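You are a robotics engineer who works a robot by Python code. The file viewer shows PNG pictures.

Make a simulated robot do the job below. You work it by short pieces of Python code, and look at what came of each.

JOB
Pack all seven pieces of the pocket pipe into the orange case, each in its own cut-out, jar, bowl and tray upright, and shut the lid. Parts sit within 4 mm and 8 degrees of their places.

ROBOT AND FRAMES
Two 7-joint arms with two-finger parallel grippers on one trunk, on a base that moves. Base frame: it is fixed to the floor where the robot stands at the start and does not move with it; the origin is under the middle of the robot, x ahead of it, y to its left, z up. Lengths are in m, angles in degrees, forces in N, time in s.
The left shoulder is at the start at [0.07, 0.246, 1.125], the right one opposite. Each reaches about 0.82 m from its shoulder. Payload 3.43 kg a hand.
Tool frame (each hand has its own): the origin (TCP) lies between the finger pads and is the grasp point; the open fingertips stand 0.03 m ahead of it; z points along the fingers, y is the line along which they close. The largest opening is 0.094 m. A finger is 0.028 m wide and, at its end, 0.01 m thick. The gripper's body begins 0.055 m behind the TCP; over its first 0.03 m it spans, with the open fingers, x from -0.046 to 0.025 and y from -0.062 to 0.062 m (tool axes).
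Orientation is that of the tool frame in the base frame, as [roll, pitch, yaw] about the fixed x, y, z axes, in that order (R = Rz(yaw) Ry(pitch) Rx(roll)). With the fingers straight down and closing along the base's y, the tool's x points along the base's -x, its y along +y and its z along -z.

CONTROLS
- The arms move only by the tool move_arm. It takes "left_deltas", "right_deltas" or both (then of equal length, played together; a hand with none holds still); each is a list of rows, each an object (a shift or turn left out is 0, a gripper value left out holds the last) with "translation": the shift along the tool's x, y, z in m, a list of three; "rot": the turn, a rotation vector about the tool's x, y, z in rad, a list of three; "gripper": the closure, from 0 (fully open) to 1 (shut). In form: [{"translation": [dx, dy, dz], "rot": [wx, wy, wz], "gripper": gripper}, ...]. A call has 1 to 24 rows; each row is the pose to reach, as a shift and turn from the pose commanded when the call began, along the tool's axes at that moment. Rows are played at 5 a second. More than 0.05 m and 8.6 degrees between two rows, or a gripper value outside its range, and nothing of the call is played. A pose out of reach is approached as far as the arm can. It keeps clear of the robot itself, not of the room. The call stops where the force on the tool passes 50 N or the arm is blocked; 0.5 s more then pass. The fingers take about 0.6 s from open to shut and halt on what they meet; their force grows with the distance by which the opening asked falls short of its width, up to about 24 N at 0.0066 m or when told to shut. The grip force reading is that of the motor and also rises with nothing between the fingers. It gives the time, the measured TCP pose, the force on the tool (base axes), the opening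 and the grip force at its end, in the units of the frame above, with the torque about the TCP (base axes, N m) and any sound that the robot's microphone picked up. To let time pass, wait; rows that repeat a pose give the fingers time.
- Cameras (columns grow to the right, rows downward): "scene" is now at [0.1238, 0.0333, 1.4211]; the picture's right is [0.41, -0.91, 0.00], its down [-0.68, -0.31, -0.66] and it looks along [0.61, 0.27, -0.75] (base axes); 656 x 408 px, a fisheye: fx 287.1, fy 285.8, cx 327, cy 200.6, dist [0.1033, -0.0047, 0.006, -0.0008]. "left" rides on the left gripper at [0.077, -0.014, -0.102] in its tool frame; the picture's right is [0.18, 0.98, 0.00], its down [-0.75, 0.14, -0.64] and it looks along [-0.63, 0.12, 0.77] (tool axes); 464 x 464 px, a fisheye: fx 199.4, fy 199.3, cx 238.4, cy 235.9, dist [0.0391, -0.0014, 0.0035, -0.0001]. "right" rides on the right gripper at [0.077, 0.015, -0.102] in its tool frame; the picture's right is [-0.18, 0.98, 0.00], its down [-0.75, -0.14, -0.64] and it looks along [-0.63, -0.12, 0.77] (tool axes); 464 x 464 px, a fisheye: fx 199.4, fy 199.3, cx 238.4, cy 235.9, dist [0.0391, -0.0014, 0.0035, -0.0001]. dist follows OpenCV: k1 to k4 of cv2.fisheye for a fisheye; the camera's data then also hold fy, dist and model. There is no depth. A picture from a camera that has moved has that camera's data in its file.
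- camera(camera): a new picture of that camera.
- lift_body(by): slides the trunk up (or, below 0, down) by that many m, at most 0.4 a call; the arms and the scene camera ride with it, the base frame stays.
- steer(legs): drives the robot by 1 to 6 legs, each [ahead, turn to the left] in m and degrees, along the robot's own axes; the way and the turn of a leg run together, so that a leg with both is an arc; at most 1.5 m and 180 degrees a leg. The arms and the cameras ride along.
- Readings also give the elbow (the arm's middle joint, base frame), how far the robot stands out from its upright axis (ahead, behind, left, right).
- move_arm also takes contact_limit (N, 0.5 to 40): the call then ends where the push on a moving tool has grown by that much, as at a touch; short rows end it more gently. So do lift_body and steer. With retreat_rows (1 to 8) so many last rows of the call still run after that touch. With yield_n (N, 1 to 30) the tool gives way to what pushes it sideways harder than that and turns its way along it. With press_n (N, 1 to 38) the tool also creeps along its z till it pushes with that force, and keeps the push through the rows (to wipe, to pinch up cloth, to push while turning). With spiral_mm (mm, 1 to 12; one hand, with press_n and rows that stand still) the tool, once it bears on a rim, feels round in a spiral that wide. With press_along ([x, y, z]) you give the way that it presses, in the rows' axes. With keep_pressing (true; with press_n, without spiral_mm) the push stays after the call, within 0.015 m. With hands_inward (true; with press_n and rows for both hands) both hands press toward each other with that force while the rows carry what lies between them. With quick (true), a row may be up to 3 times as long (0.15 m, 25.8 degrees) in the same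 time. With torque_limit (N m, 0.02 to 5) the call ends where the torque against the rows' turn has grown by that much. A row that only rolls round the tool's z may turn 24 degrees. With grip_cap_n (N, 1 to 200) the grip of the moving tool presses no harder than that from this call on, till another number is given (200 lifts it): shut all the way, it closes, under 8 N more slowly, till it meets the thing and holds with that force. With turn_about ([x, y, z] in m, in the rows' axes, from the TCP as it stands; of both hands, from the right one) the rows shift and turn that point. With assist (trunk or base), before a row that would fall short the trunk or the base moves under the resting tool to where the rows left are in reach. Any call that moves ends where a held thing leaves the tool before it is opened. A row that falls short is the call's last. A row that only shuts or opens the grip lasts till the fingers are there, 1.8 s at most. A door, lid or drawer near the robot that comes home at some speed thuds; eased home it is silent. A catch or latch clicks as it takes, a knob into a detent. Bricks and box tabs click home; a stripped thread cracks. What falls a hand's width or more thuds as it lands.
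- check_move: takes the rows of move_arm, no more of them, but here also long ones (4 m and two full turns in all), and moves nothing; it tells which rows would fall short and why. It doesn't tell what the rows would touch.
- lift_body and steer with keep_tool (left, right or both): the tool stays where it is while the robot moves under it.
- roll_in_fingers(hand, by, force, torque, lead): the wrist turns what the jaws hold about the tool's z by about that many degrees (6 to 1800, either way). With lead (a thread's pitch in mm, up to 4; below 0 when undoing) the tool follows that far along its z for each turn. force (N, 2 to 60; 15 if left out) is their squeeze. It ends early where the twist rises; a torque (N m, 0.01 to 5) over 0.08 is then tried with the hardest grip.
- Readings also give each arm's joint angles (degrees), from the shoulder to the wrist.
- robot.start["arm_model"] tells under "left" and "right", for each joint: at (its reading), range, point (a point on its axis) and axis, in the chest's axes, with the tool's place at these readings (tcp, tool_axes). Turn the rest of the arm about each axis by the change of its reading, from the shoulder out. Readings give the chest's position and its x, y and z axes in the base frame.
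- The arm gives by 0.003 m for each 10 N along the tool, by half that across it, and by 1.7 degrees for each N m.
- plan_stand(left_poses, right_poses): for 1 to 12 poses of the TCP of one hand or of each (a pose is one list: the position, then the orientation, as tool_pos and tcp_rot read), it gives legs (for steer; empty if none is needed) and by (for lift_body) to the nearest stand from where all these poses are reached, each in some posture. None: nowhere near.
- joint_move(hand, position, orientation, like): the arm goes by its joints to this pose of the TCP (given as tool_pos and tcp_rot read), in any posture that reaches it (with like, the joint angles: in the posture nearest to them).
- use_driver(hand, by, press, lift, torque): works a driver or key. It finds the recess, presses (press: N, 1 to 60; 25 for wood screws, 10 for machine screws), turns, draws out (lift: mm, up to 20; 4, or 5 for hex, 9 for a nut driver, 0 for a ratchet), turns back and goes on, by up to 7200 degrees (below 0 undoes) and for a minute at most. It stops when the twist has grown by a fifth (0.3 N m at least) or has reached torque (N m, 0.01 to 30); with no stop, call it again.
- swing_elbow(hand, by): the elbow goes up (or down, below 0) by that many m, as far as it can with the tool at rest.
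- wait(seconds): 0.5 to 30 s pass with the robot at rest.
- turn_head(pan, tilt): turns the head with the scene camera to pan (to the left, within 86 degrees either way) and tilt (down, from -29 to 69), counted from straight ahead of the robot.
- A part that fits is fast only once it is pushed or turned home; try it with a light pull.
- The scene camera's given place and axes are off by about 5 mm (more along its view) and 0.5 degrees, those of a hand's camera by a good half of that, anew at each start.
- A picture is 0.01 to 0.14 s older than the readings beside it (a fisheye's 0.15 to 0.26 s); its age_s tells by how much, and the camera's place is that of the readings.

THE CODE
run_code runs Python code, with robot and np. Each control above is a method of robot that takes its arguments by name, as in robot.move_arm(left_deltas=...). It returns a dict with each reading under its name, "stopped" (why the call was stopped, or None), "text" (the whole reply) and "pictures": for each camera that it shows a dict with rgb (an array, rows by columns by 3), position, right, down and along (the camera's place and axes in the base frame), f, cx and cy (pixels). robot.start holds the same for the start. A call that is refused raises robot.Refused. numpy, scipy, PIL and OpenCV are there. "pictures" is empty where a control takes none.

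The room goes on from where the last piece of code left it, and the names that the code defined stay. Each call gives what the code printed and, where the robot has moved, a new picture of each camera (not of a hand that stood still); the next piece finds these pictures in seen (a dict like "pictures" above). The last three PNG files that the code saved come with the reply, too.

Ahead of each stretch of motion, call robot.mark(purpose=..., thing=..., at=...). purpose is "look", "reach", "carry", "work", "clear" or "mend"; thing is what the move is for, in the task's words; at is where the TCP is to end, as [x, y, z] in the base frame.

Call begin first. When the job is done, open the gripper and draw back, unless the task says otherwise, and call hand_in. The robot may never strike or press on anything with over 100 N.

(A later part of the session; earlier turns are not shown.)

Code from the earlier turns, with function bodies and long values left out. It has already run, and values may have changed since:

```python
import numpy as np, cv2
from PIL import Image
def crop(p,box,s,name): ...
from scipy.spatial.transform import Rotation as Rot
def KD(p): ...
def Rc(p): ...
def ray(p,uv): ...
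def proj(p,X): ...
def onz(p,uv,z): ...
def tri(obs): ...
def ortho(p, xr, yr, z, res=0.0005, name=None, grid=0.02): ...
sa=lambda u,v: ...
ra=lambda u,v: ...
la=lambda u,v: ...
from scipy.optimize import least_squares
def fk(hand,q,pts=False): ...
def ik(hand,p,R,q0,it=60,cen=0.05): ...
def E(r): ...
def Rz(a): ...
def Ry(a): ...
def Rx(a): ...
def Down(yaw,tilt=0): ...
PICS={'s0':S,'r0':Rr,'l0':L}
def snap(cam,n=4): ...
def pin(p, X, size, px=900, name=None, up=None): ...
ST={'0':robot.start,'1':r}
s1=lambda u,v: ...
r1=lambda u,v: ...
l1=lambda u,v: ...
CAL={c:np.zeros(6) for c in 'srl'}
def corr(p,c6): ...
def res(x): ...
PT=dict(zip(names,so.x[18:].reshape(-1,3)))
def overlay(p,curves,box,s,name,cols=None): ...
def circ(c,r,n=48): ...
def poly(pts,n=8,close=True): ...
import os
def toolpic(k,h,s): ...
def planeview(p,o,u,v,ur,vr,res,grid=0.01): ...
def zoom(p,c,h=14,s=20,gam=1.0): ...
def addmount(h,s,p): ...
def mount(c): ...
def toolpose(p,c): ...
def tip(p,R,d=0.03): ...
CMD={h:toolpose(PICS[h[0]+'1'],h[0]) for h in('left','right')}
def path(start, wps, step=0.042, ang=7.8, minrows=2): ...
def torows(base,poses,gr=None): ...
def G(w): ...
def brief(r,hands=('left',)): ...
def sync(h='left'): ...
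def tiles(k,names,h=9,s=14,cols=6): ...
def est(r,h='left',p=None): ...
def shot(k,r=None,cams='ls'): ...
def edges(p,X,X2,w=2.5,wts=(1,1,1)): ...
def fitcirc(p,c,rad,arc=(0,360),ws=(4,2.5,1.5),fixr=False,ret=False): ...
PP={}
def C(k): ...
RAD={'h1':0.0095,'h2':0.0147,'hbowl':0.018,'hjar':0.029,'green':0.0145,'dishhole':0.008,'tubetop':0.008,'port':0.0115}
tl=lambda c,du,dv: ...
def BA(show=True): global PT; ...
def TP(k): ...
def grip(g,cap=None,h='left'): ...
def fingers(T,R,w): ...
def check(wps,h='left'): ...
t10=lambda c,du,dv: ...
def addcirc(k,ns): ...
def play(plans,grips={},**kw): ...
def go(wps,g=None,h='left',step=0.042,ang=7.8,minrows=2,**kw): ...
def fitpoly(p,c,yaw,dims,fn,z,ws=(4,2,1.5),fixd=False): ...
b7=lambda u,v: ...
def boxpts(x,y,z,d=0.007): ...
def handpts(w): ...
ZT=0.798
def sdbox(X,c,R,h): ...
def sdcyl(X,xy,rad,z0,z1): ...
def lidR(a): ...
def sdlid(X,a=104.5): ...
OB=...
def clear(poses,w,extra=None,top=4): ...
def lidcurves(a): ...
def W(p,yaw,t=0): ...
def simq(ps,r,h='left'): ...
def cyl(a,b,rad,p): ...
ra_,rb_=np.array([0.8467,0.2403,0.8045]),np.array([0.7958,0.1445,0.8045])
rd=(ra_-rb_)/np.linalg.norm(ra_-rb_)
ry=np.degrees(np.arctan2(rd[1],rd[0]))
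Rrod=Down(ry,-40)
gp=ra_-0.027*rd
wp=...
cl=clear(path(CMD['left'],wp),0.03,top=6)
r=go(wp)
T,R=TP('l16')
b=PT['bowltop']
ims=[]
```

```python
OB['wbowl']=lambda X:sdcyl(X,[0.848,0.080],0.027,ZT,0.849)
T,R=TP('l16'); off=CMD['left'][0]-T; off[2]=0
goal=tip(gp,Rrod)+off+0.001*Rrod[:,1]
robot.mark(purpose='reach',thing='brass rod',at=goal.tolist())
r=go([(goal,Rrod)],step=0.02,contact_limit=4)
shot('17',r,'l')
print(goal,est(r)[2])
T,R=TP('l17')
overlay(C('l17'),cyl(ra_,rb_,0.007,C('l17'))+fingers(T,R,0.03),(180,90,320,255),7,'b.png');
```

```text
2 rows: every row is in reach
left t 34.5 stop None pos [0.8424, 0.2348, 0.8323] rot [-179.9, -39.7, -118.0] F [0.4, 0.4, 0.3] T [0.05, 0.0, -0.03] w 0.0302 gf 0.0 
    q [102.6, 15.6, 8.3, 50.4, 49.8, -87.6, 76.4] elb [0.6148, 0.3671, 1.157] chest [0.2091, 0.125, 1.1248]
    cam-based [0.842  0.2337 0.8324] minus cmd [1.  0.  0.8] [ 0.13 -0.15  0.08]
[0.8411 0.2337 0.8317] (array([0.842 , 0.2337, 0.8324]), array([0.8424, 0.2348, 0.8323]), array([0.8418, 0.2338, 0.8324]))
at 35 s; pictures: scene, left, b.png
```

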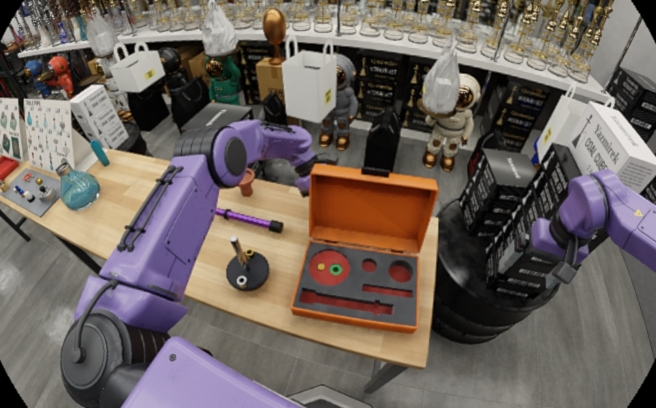

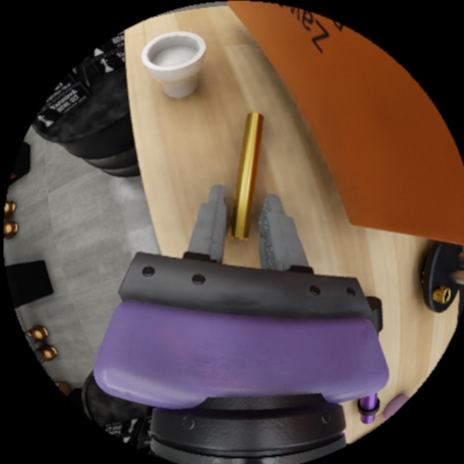

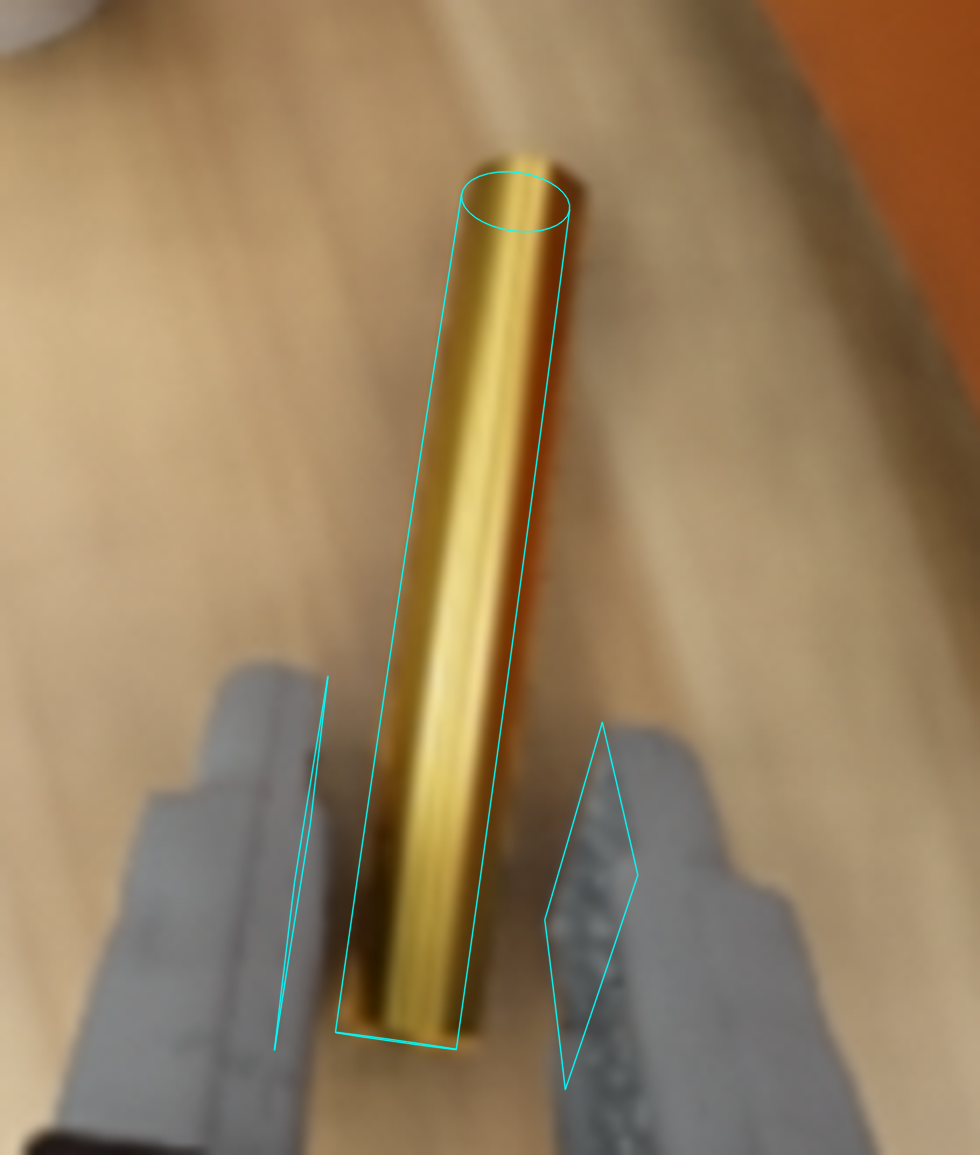

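```python
r=grip(1.0,22)
shot('18',r,'l')
T,R=TP('l18')
def fitrod(p,a,b,rad,ws=(4,2,1.5),free=False):
    # horizontal cylinder: ends a,b (xy) and radius; uses the side silhouettes and the upper arcs of the end faces
    z=a[2]; x=np.r_[a[:2],b[:2],rad]
    def f(x,e=0):
        A,B=np.r_[x[:2],z],np.r_[x[2:4],b[2]]; d=(B-A)/np.linalg.norm(B-A)
        v=p['position']-A; v-=d*(v@d); D=np.linalg.norm(v); v/=D; u=np.cross(d,v); s=x[4]/D
        t=np.linspace(0.4,0.95,20)[:,None]+e; th=np.radians(np.linspace(-45,45,10))[:,None]+e
        return np.vstack([A+t*(B-A)+x[4]*(k*np.sqrt(1-s*s)*u+s*v) for k in(-1,1)]+[Q+x[4]*(np.cos(th)*v+np.sin(th)*u) for Q in(A,B)])
    for w in ws:
        e,n,ok,g=edges(p,f(x),f(x,0.01),w,wts=(0.3,0.3,1))
        so=least_squares(lambda y:((proj(p,f(y))-e)*n).sum(1)[ok],x,loss='cauchy',f_scale=w/4,x_scale=0.001); x=so.x
    return np.r_[x[:2],z],np.r_[x[2:4],b[2]],x[4]
for k in('l16','l17','l18'):
    a,b,rad=fitrod(C(k),np.array([0.8455,0.2408,0.806]),np.array([0.794,0.1435,0.806]),0.0072,ws=(2.5,1.5,1)); print(k,a,b,rad,np.linalg.norm(a-b))
overlay(C('l18'),cyl(a,b,rad,C('l18')),(180,90,320,255),7,'b.png');
rodA,rodB=R.T@(a-T),R.T@(b-T); print(rodA,rodB)
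```

```text
left t 35.1 stop None pos [0.8422, 0.2348, 0.8325] rot [-179.9, -39.7, -118.0] F [-0.7, -0.7, -0.5] T [-0.01, 0.03, 0.0] w 0.0147 gf 24.1 
    q [102.6, 15.5, 8.2, 50.4, 49.7, -87.6, 76.5] elb [0.6148, 0.3671, 1.157] chest [0.2089, 0.1249, 1.1248]
    cam-based [0.8418 0.2337 0.8325] minus cmd [0.8 0.1 0.9] [ 0.16 -0.15  0.08]
NOTE left_mean force [-0.11, 0.56, 1.26]
NOTE right_mean force [0.15, -0.17, -0.17]
l16 [0.8471 0.2419 0.806 ] [0.7943 0.1434 0.806 ] 0.007555947227247132 0.11176233006276472
l17 [0.8453 0.2395 0.806 ] [0.7941 0.1437 0.806 ] 0.007540458916004761 0.10868522791996471
l18 [0.8457 0.2399 0.806 ] [0.7941 0.1436 0.806 ] 0.007617177766258101 0.10921968537877302
[-0.0226 -0.0005  0.0157] [0.0614 0.0001 0.0856]
at 35 s; pictures: scene, left, b.png
```

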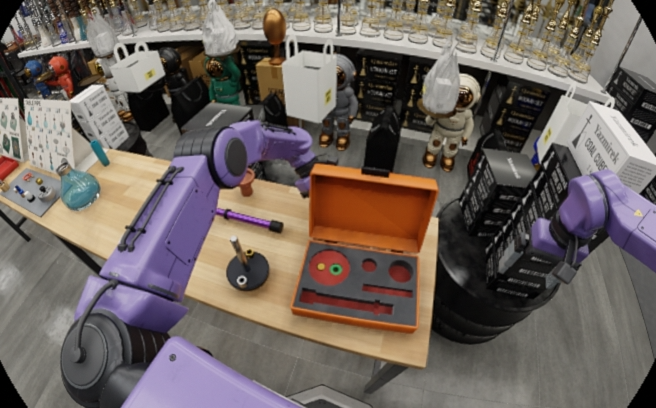

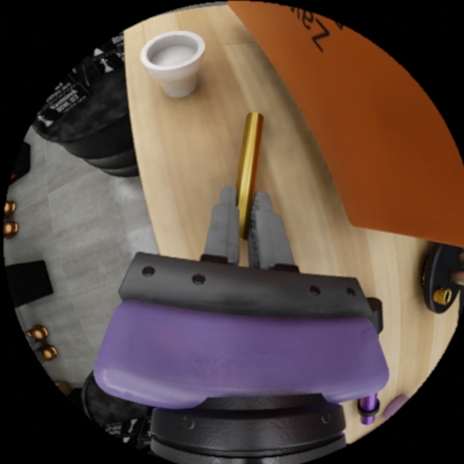

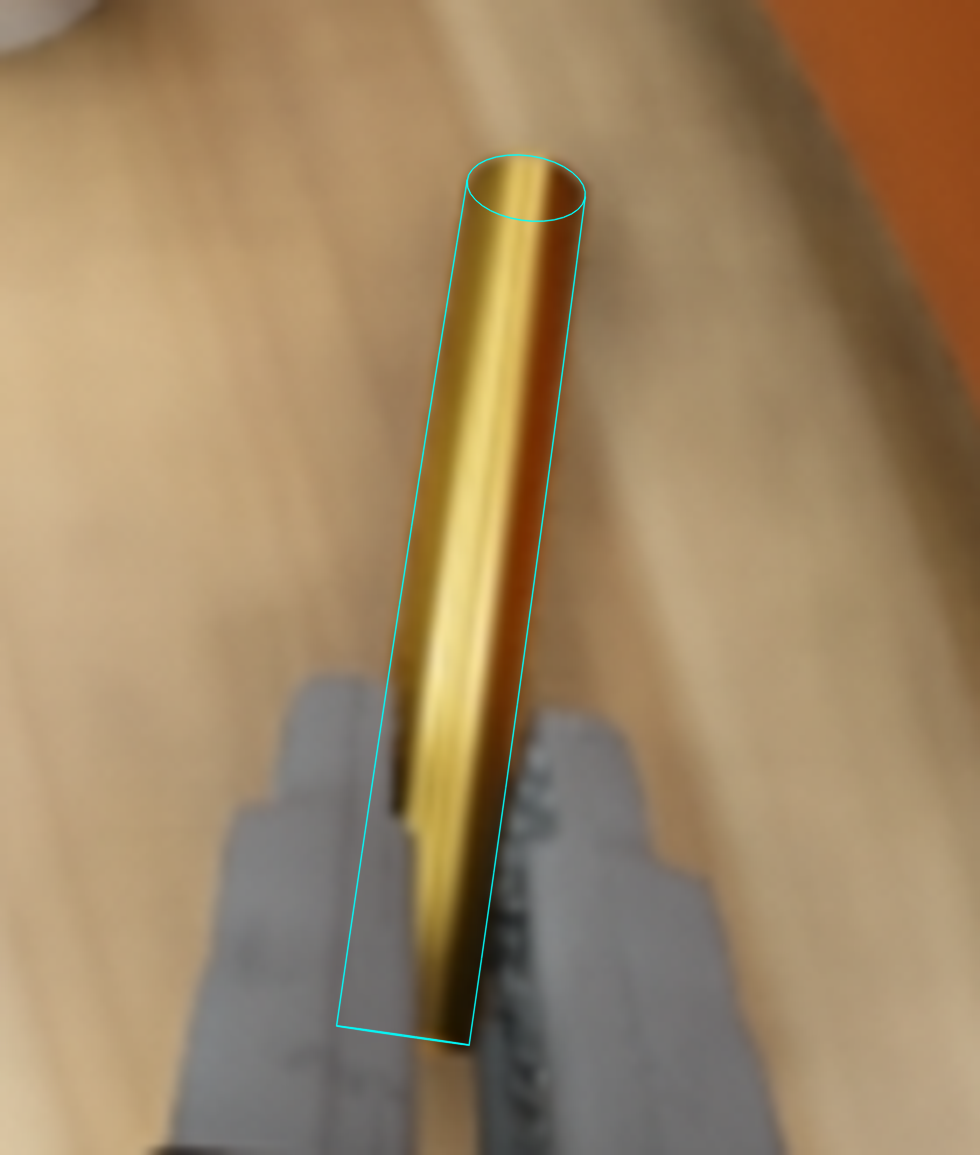

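```python
ZF=PT['hjar'][2]
rect=lambda d:[((-d[0]/2,-d[1]/2),(-d[0]/2,d[1]/2),20),((d[0]/2,-d[1]/2),(d[0]/2,d[1]/2),20),((-d[0]/2,-d[1]/2),(d[0]/2,-d[1]/2),8),((-d[0]/2,d[1]/2),(d[0]/2,d[1]/2),8)]
for k in('l7','l13','r1','s3'): print(k,fitpoly(C(k),[0.6215,0.056],2.15,np.array([0.0173,0.1113]),rect,ZF,ws=(1.5,1.2,1)))
TS=fitpoly(C('l13'),[0.6215,0.056],2.15,np.array([0.0173,0.1113]),rect,ZF,ws=(1.5,1.2,1))[0]
Rp=Down(92.15,-36); mid=(rodA+rodB)/2
hovp=np.array([TS[0],TS[1],0.858])-Rp@mid
wp=[W([0.847,0.243,0.84],62,-40),W([0.855,0.33,0.885],60,-39),W([0.80,0.37,0.91],62,-38),W([0.70,0.32,0.935],75,-37),W([0.638,0.19,0.915],88,-36),(hovp+[0.001,0.012,0.022],Rp),(hovp,Rp)]
ps=path(CMD['left'],wp)
print(clear(ps,0.015,(np.linspace(rodA,rodB,20),0.0075),top=8)); check(wp+[(hovp-[0,0,0.016],Rp)]); simq(ps+[(hovp-[0,0,0.016],Rp)],r)
```

```text
l7 (array([0.6212, 0.0562, 0.8392]), np.float64(2.2280250461618065), array([0.018 , 0.1113]), np.float64(0.09442308220031181))
l13 (array([0.6212, 0.0558, 0.8392]), np.float64(2.3248370145431263), array([0.018 , 0.1112]), np.float64(0.0970860404172158))
r1 (array([0.6215, 0.0556, 0.8392]), np.float64(2.2953671811533845), array([0.0178, 0.1116]), np.float64(0.08680870236339967))
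s3 (array([0.6216, 0.0553, 0.8392]), np.float64(2.1732712781254584), array([0.0178, 0.1117]), np.float64(0.09617838350465881))
[('held-case', 9, 16), ('held-lid', 15, 4), ('finger-case', 17, 16), ('cam-lid', 25, 0), ('body-post', 27, 9), ('body-lid', 27, 0), ('finger-lid', 44, 0), ('held-wbowl', 52, 0)]
18 rows: every row is in reach
[103.  16.   9.  48.  50. -91.  78.] 0.0 [0.62 0.37 1.16]
[104.  19.   9.  45.  50. -96.  81.] 0.0 [0.61 0.38 1.16]
[ 104.   22.    9.   43.   50. -102.   83.] 0.0 [0.61 0.4  1.16]
[ 105.   25.    9.   39.   51. -109.   85.] 0.0 [0.61 0.41 1.16]
[ 112.   28.    5.   48.   48. -106.   81.] 0.0 [0.6  0.44 1.2 ]
[124.  31.  -1.  65.  42. -98.  75.] 0.0 [0.57 0.46 1.24]
[137.  32.  -7.  82.  38. -87.  73.] 0.0 [0.54 0.47 1.28]
[147.  30. -11.  95.  37. -77.  71.] 0.0 [0.51 0.47 1.32]
[154.  27. -14. 108.  37. -68.  70.] 0.0 [0.49 0.46 1.34]
[158.  24. -13. 117.  39. -59.  69.] 0.0 [0.48 0.45 1.36]
[159.  22.  -9. 124.  41. -50.  68.] 0.0 [0.47 0.44 1.36]
[158.  20.  -4. 128.  44. -41.  68.] 0.0 [0.47 0.43 1.37]
[156.  19.   4. 131.  47. -31.  68.] 0.0 [0.48 0.42 1.36]
[152.  18.  11. 131.  50. -23.  67.] 0.0 [0.5  0.4  1.36]
[147.  18.  18. 130.  51. -16.  66.] 0.0 [0.51 0.39 1.34]
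[142.  18.  21. 129.  51. -11.  63.] 0.0 [0.53 0.39 1.33]
[139.  19.  23. 128.  51.  -9.  61.] 0.0 [0.54 0.39 1.32]
[135.  21.  24. 127.  49.  -6.  58.] 0.0 [0.56 0.4  1.3 ]
at 35 s; pictures: scene
```

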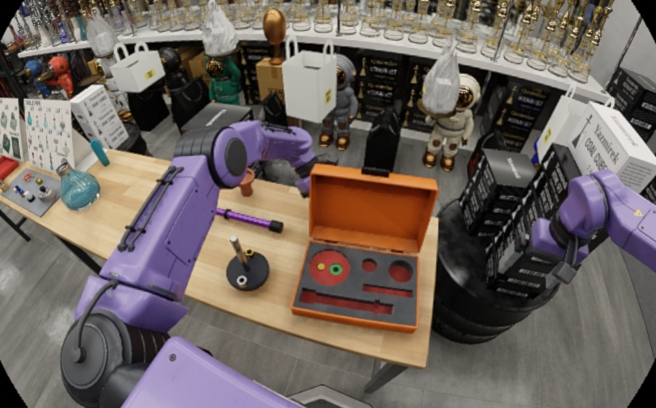

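```python
Rp=Down(92.25,-36); hovp=np.array([TS[0],TS[1],0.858])-Rp@mid
wp=[W([0.847,0.243,0.84],62,-40),W([0.858,0.34,0.885],60,-39),W([0.80,0.382,0.91],62,-38),W([0.70,0.325,0.937],75,-37),W([0.638,0.19,0.915],88,-36),(hovp+[0.001,0.012,0.022],Rp),(hovp,Rp)]
print(clear(path(CMD['left'],wp),0.015,(np.linspace(rodA,rodB,20),0.0075),top=6))
robot.mark(purpose='carry',thing='brass rod',at=(hovp-[0,0,0.015]).tolist())
r=go(wp)
shot('19',r,'lsr')
T,R=TP('l19')
def rectc(c,yaw,d): return np.array(c)+poly([[-d[0]/2,-d[1]/2,0],[-d[0]/2,d[1]/2,0],[d[0]/2,d[1]/2,0],[d[0]/2,-d[1]/2,0]])@Rz(yaw).T
cv=[circ(PT[n],RAD[n]) for n in('hbowl','hjar')]+[rectc(TS,2.25,(0.0178,0.1114))]+cyl(T+R@rodA,T+R@rodB,0.0075,C('l19'))
Image.fromarray(np.hstack([overlay(C('l19'),x,(150,85,310,260),4.5,None) for x in(cv,[])])).save('b.png')
```

```text
[('held-case', 9, 17), ('finger-case', 17, 17), ('held-lid', 21, 0), ('body-post', 23, 10), ('cam-lid', 25, 0), ('body-lid', 26, 0)]
18 rows: every row is in reach
left t 39.1 stop None pos [0.62, 0.1021, 0.8874] rot [179.8, -36.1, -87.5] F [-0.8, 0.0, 0.0] T [0.02, 0.01, -0.04] w 0.0147 gf 24.0 
    q [139.1, 18.1, 22.2, 127.6, 54.6, -9.6, 58.3] elb [0.5391, 0.3886, 1.3194] chest [0.2093, 0.1252, 1.1252]
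    cam-based [0.6201 0.103  0.8883] minus cmd [0.9 1.8 0.7] [-0.05  0.16 -0.04]
at 39 s; pictures: scene, left, b.png
```

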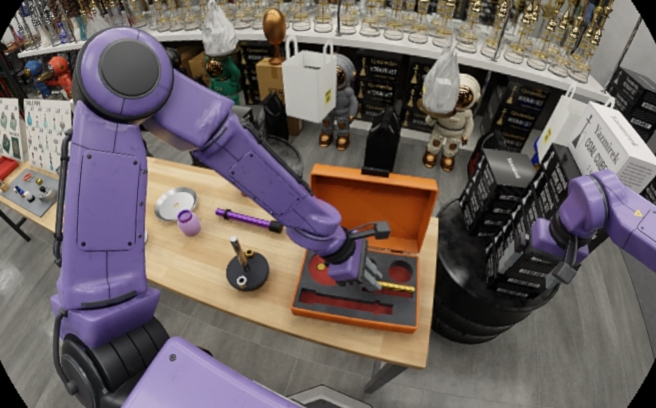

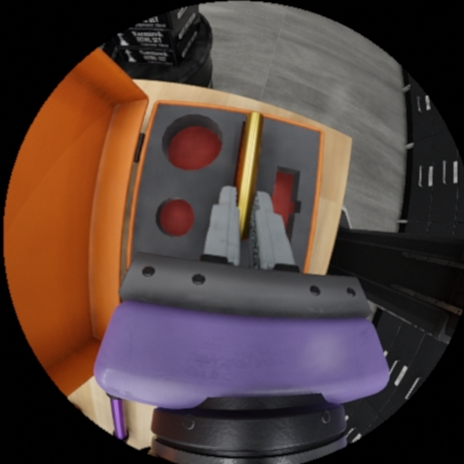

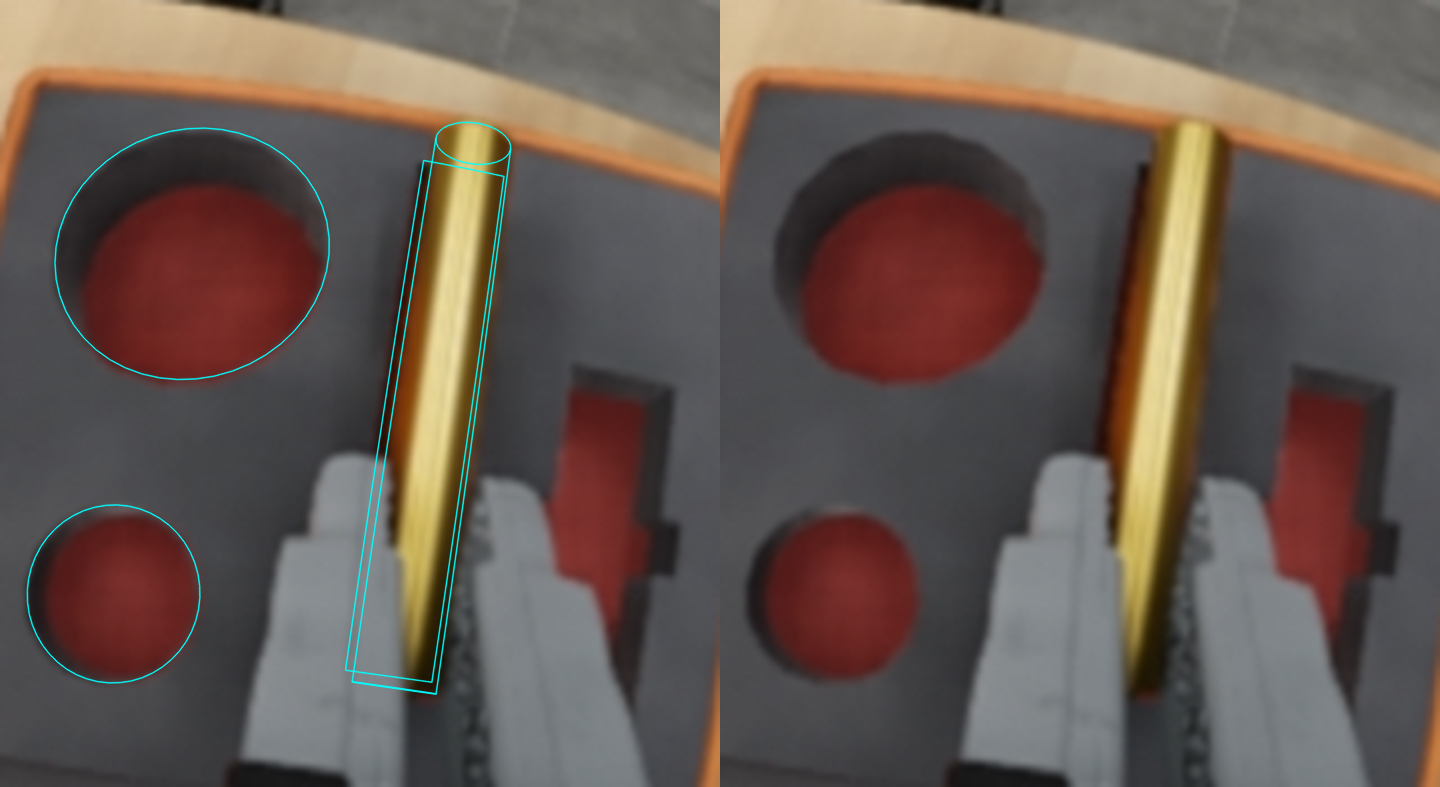

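```python
def localise(k,pairs):
    h={'l':'left','r':'right'}[k[0]]; T,R,a=est(ST[k[1:]],h,PICS[k]); T=np.mean(a,0); t,Rm=mount(k[0]); Rn=R@Rm.T; R0=Rc(PICS[k])
    pr=np.r_[R0.T@(T-Rn@t-PICS[k]['position']),Rot.from_matrix(R0.T@Rn).as_rotvec()]
    X=np.array([p for p,_ in pairs]); U=np.array([u for _,u in pairs])
    so=least_squares(lambda x:np.r_[((proj(corr(PICS[k],CAL[k[0]]+x),X)-U)/0.25).ravel(),(x-pr)/np.r_[[0.0012]*3,[0.0018]*3]],pr,x_scale=0.001)
    PP[k]=so.x; print('loc',k,(so.x[:3]*1000).round(1),np.degrees(so.x[3:]).round(2),'res',(so.fun[:-6]*.25).round(1))
def cpairs(k,ns,arcs={}):
    o=[]
    for n in ns:
        c,rad,m=fitcirc(C(k),PT[n],RAD[n],arc=arcs.get(n,(0,360))); print(n,c,round(rad,4),round(m,2)); o.append((PT[n],proj(C(k),c)))
    return o
b19=lambda u,v:(150+(u+.5)/4.5-.5,85+(v+.5)/4.5-.5)
LE1,LE2=onz(C('l7'),b7(130,347),ZF),onz(C('l7'),b7(121,203),ZF); print(LE1,LE2)
localise('l19',cpairs('l19',['hbowl','hjar'])+[(LE1,b19(573,364)),(LE2,b19(677,387))])
T,R=TP('l19')
for q in(rodA,rodB): print(Rz(-2.25)@(T+R@q-TS))
print('corner z',(T+R@[-0.0135,0,0.0298])[2],ZF)
cv=[rectc(TS,2.25,(0.0178,0.1114))]+cyl(T+R@rodA,T+R@rodB,0.0075,C('s19'))
Image.fromarray(np.vstack([overlay(C('s19'),x,(350,270,430,305),14,None) for x in(cv,[])])).save('a.png')
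```

```text
[0.5921 0.0393 0.8392] [0.5685 0.0387 0.8392]
hbowl [0.6775 0.1053 0.8392] 0.0179 0.12
hjar [0.6765 0.0318 0.8392] 0.0289 0.18
loc l19 [ 0.5 -0.1  0.1] [ 0.03 -0.06  0.08] res [ 0.  -0.  -0.  -0.5  0.2  0.1 -0.3  0.5]
[0.0009 0.056  0.0231]
[ 0.0001 -0.053   0.0161]
corner z 0.8562587568093448 0.8391522990875835
at 39 s; pictures: a.png
```

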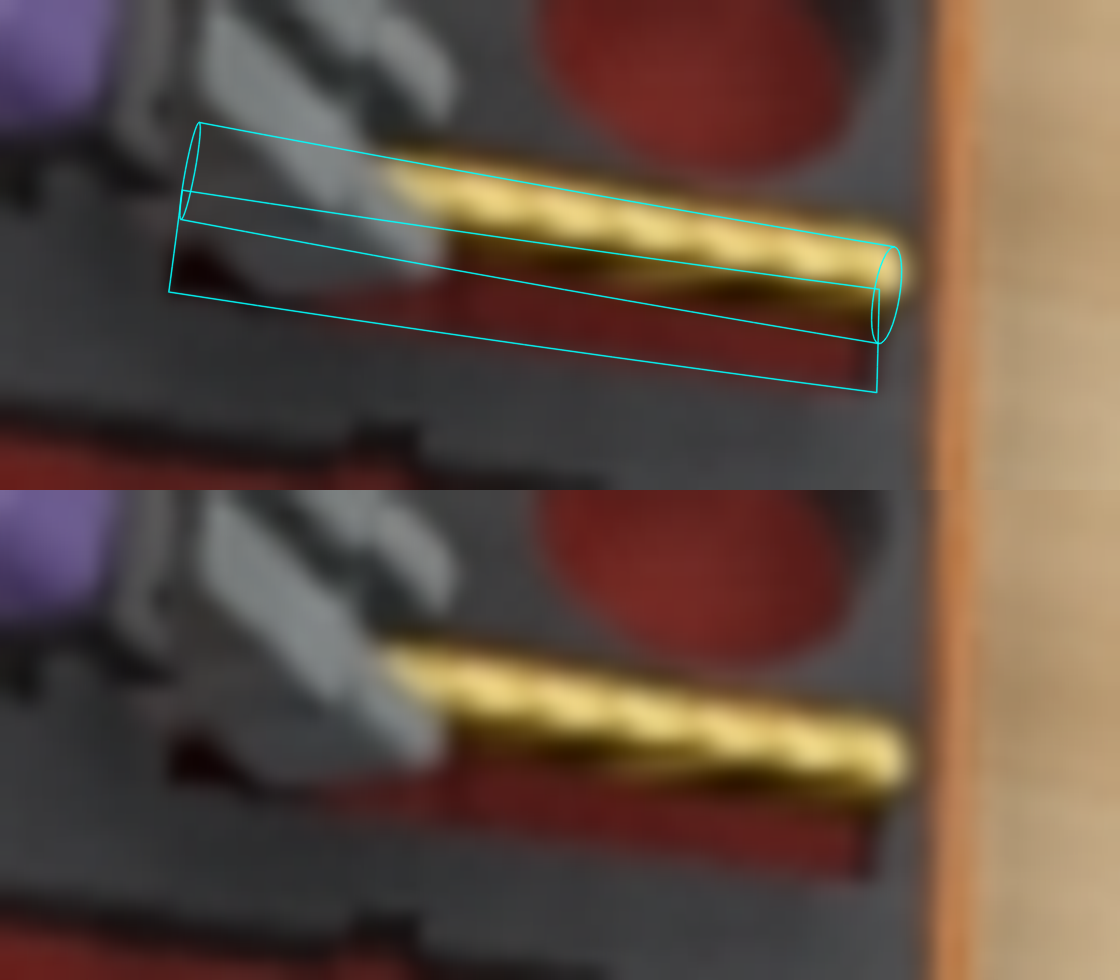

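```python
p0=CMD['left'][0]
goal=p0+[-0.0003,-0.0019,-0.0162]
robot.mark(purpose='carry',thing='brass rod',at=goal.tolist())
r=play({'left':[(p0+[-0.0003,-0.0003,-0.006],Rp),(p0+[-0.0003,-0.0006,-0.012],Rp),(goal,Rp)]},contact_limit=4)
shot('20',r,'ls')
localise('l20',cpairs('l20',['hbowl','hjar']))
T,R=TP('l20')
for q in(rodA,rodB): print(Rz(-2.25)@(T+R@q-TS))
cv=[rectc(TS,2.25,(0.0178,0.1114))]+cyl(T+R@rodA,T+R@rodB,0.0075,C('l20'))
Image.fromarray(np.hstack([overlay(C('l20'),x,(200,100,290,255),7,None) for x in(cv,[])])).save('b.png')
overlay(C('s20'),[],(350,270,430,305),14,'a.png');
```

```text
left t 40.6 stop stopped in row 3 (left hand): the force on the tool changed by as much as was asked; the commanded pose now lies on the row's line, as far along as the tool got pos [0.6215, 0.0989, 0.8723] rot [179.8, -36.1, -87.6] F [0.3, -0.2, 0.4] T [-0.01, -0.01, -0.01] w 0.0147 gf 24.0 
    q [134.9, 19.9, 23.5, 126.4, 53.4, -6.6, 55.4] elb [0.5536, 0.3957, 1.301] chest [0.2089, 0.1249, 1.1252]
    cam-based [0.6208 0.1002 0.8722] minus cmd [1.9 0.8 0.8] [-0.13  0.14 -0.04]
time: 40.6
left_tool_pos: [0.6215, 0.0989, 0.8723]
left_tcp_rot: [179.8, -36.1, -87.6]
left_force: [0.3, -0.2, 0.4]
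left_torque: [-0.01, -0.01, -0.01]
left_width: 0.0147
left_grasp_force: 24.0
left_joint angles: [134.9, 19.9, 23.5, 126.4, 53.4, -6.6, 55.4]
left_elbow: [0.5536, 0.3957, 1.301]
right_tool_pos: [0.6404, -0.201, 0.991]
right_tcp_rot: [179.9, 0.0, 168.5]
right_force: [0.7, 0.2, -0.6]
ri
NOTE stopped in row 3 (left hand) the force on the tool changed by as much as was asked; the commanded pose now lies on the row's line, as far along as the tool got
hbowl [0.6778 0.105  0.8392] 0.0181 0.13
hjar [0.6767 0.031  0.8392] 0.0291 0.18
loc l20 [ 0.4 -0.1  0. ] [-0.01  0.02 -0.06] res [ 0.1  0.  -0.1 -0. ]
[0.0013 0.0532 0.0071]
[ 0.0008 -0.0558  0.0001]
at 41 s; pictures: scene, left, b.png, a.png
```

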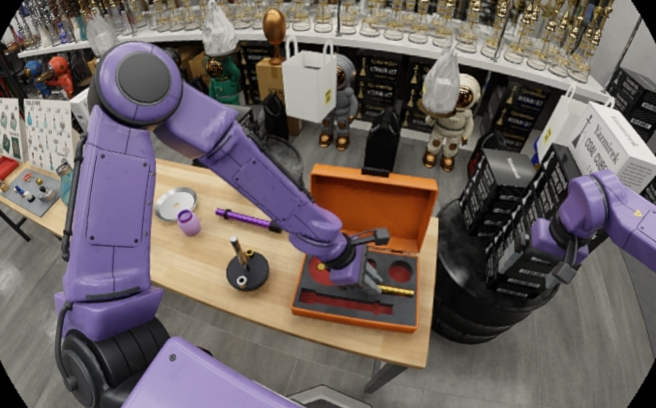

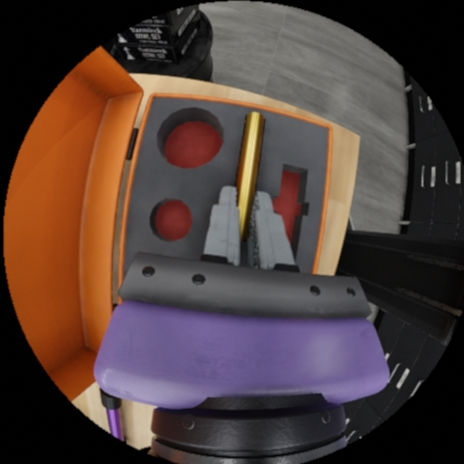

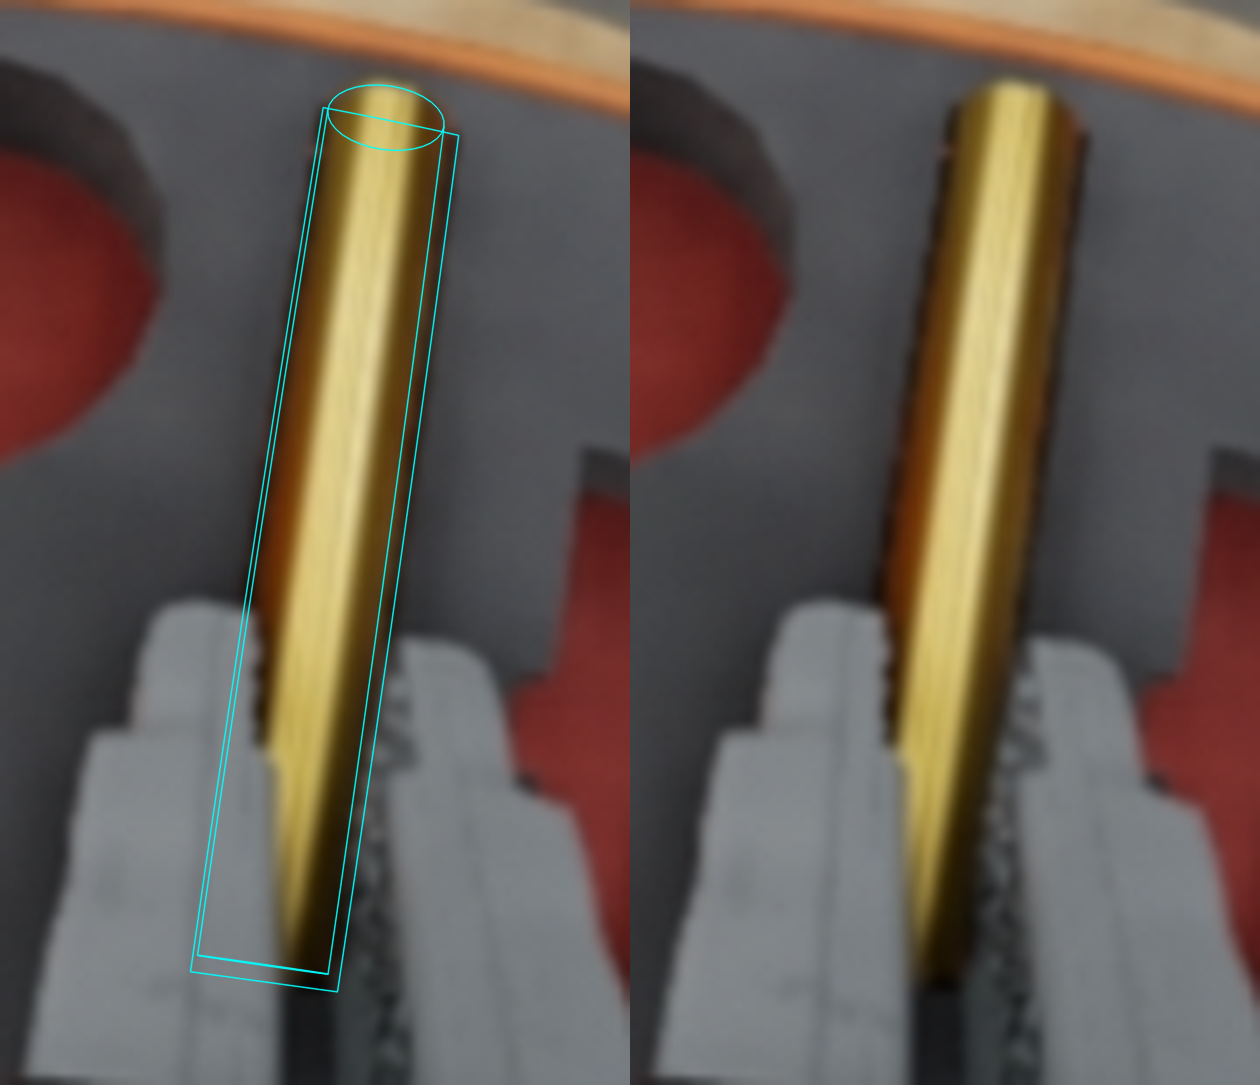

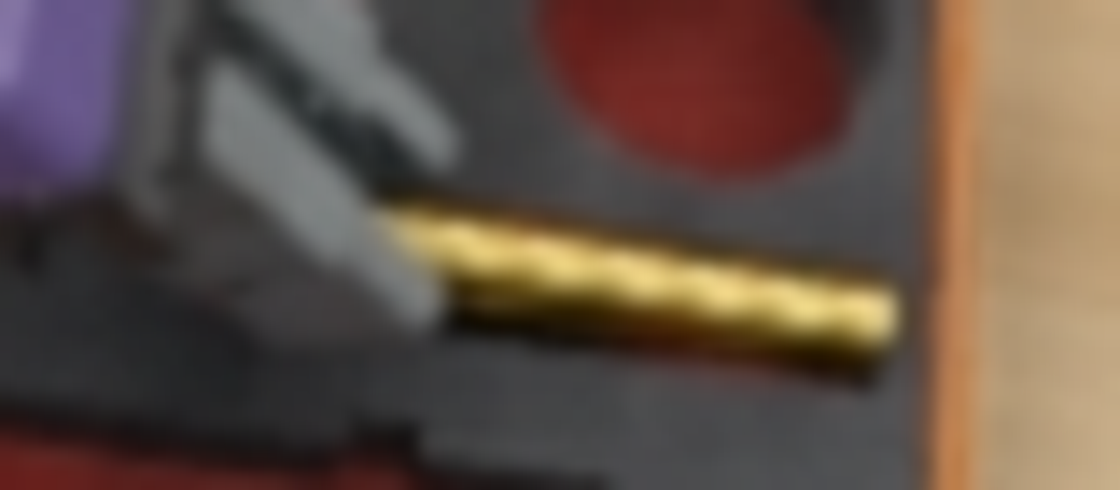

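```python
a=est(r)[2]; CMD['left']=(np.r_[goal[:2],np.mean(a,0)[2]-0.0003],Rp)
robot.mark(purpose='clear',thing='brass rod',at=CMD['left'][0].tolist())
r=grip(G(0.024))
shot('21',r,'ls')
Image.fromarray(np.hstack([overlay(C(k),[],(200,100,290,255),6,None) for k in('l20','l21')])).save('b.png')
ims=[ortho(C(k),(0.72,0.80),(0.32,0.57),0.8135,0.00025,'t.png',0.01) is None or np.array(Image.open('t.png')) for k in ('l2','s18' if 's18' in PICS else 's16','s21')]
os.remove('t.png'); Image.fromarray(np.vstack(ims)).save('a.png')
```

```text
left t 41.2 stop None pos [0.6188, 0.1005, 0.8724] rot [179.8, -36.0, -87.7] F [0.0, -0.8, 0.2] T [-0.01, -0.05, -0.02] w 0.0245 gf 0.1 
    q [134.9, 20.0, 23.6, 126.6, 53.4, -6.4, 55.3] elb [0.5542, 0.3947, 1.3006] chest [0.209, 0.125, 1.1252]
    cam-based [0.6214 0.1    0.8721] minus cmd [2.5 0.6 0. ] [-0.09  0.08 -0.02]
NOTE left_mean force [-0.58, 0.05, 0.73]
NOTE right_mean force [0.01, -0.32, -0.45]
at 41 s; pictures: scene, left, b.png, a.png
```

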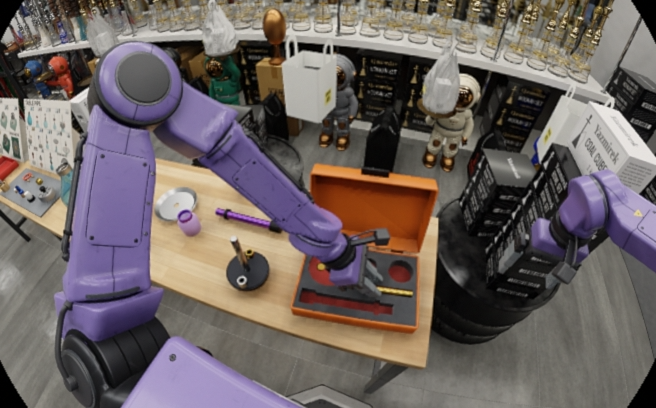

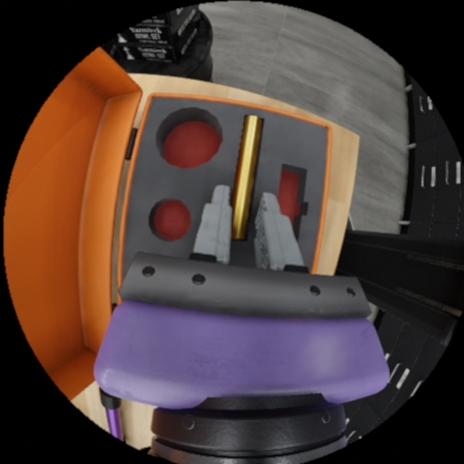

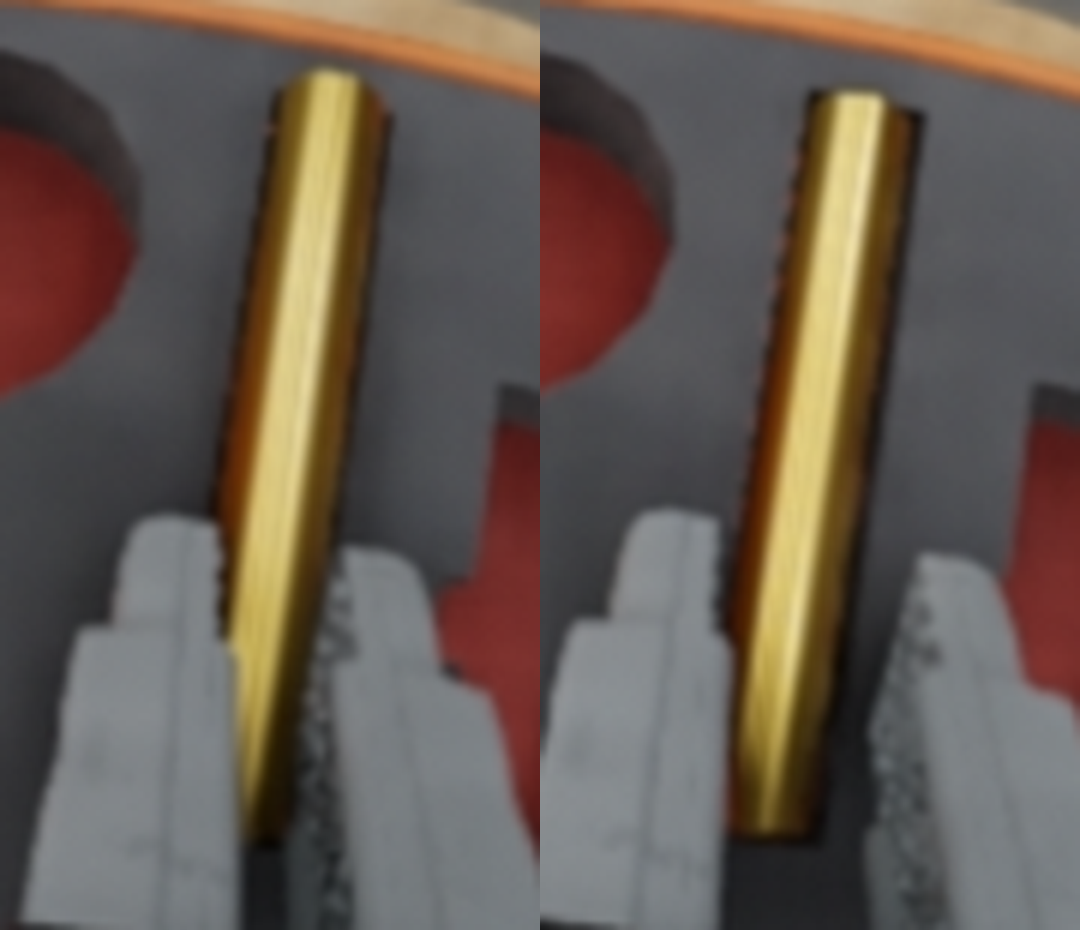

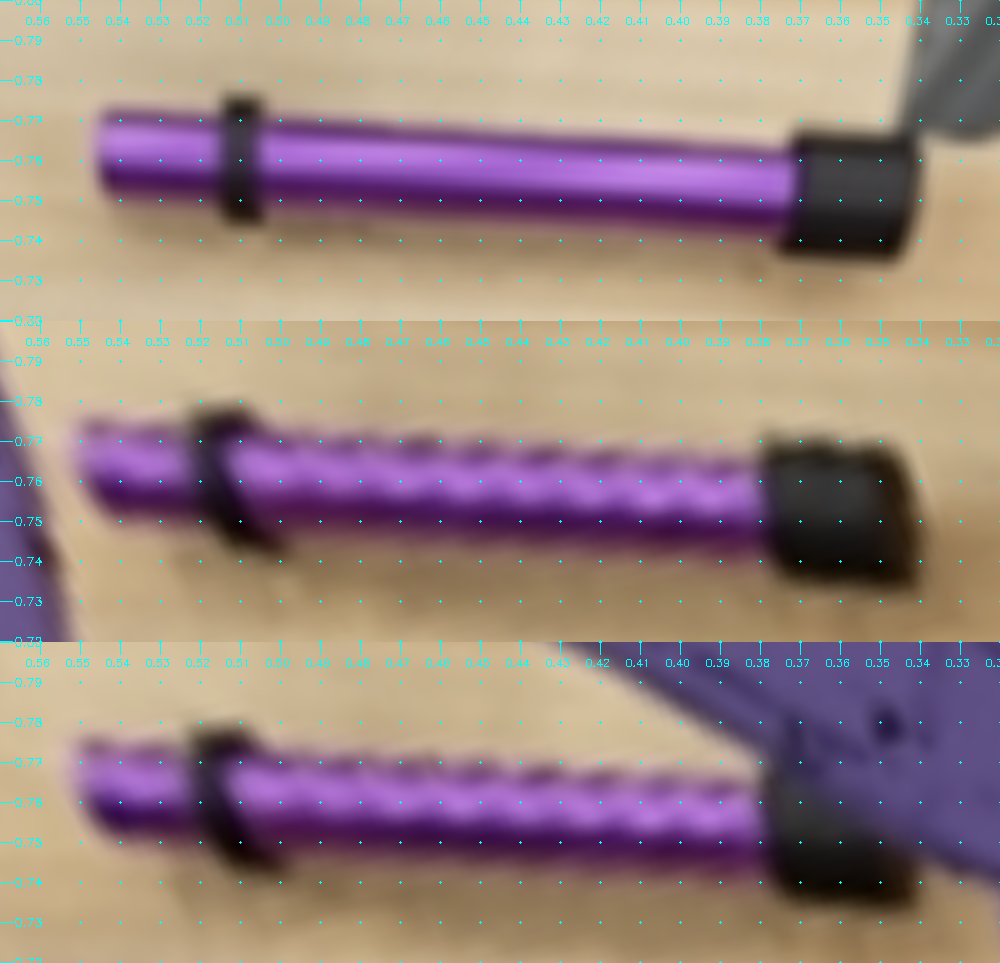

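```python
sp=np.array([0.7562,0.439,0.8095]); Rs=Down(86.5)
wp=[W([0.622,0.088,0.885],92,-33),W([0.655,0.22,0.925],90,-21),W([0.705,0.36,0.925],88,-9),W([0.752,0.433,0.885],86.5,-1),W(sp+[0,0,0.034],86.5,0)]
cl=clear(path(CMD['left'],wp),0.04,top=6); print(cl)
assert min(c[1] for c in cl if c[0] not in('finger-case','finger-stem'))>=18
robot.mark(purpose='reach',thing='stem',at=tip(sp,Rs).tolist())
r=go(wp,g=[None,G(0.03),G(0.04)])
shot('22',r,'ls')
ortho(C('l22'),(0.71,0.80),(0.32,0.53),0.814,0.00015,'a.png',0.01);
overlay(C('s22'),[],(285,230,430,340),8,'b.png');
```

```text
[('finger-stem', 17, 13), ('finger-case', 17, 0), ('body-lid', 39, 6), ('finger-lid', 40, 6), ('body-post', 45, 6), ('finger-bowl', 49, 13)]
14 rows: every row is in reach
left t 44.6 stop None pos [0.7576, 0.4391, 0.8745] rot [-179.9, 0.1, -93.6] F [-0.5, -0.2, 0.1] T [0.0, -0.02, -0.04] w 0.0403 gf 0.0 
    q [136.3, 6.3, -23.4, 101.4, 30.6, -43.4, 72.3] elb [0.5483, 0.3519, 1.3135] chest [0.209, 0.125, 1.1252]
    cam-based [0.7567 0.4393 0.8749] minus cmd [0.5 0.3 1.4] [ 0.02 -0.08 -0.08]
at 45 s; pictures: scene, left, a.png, b.png
```

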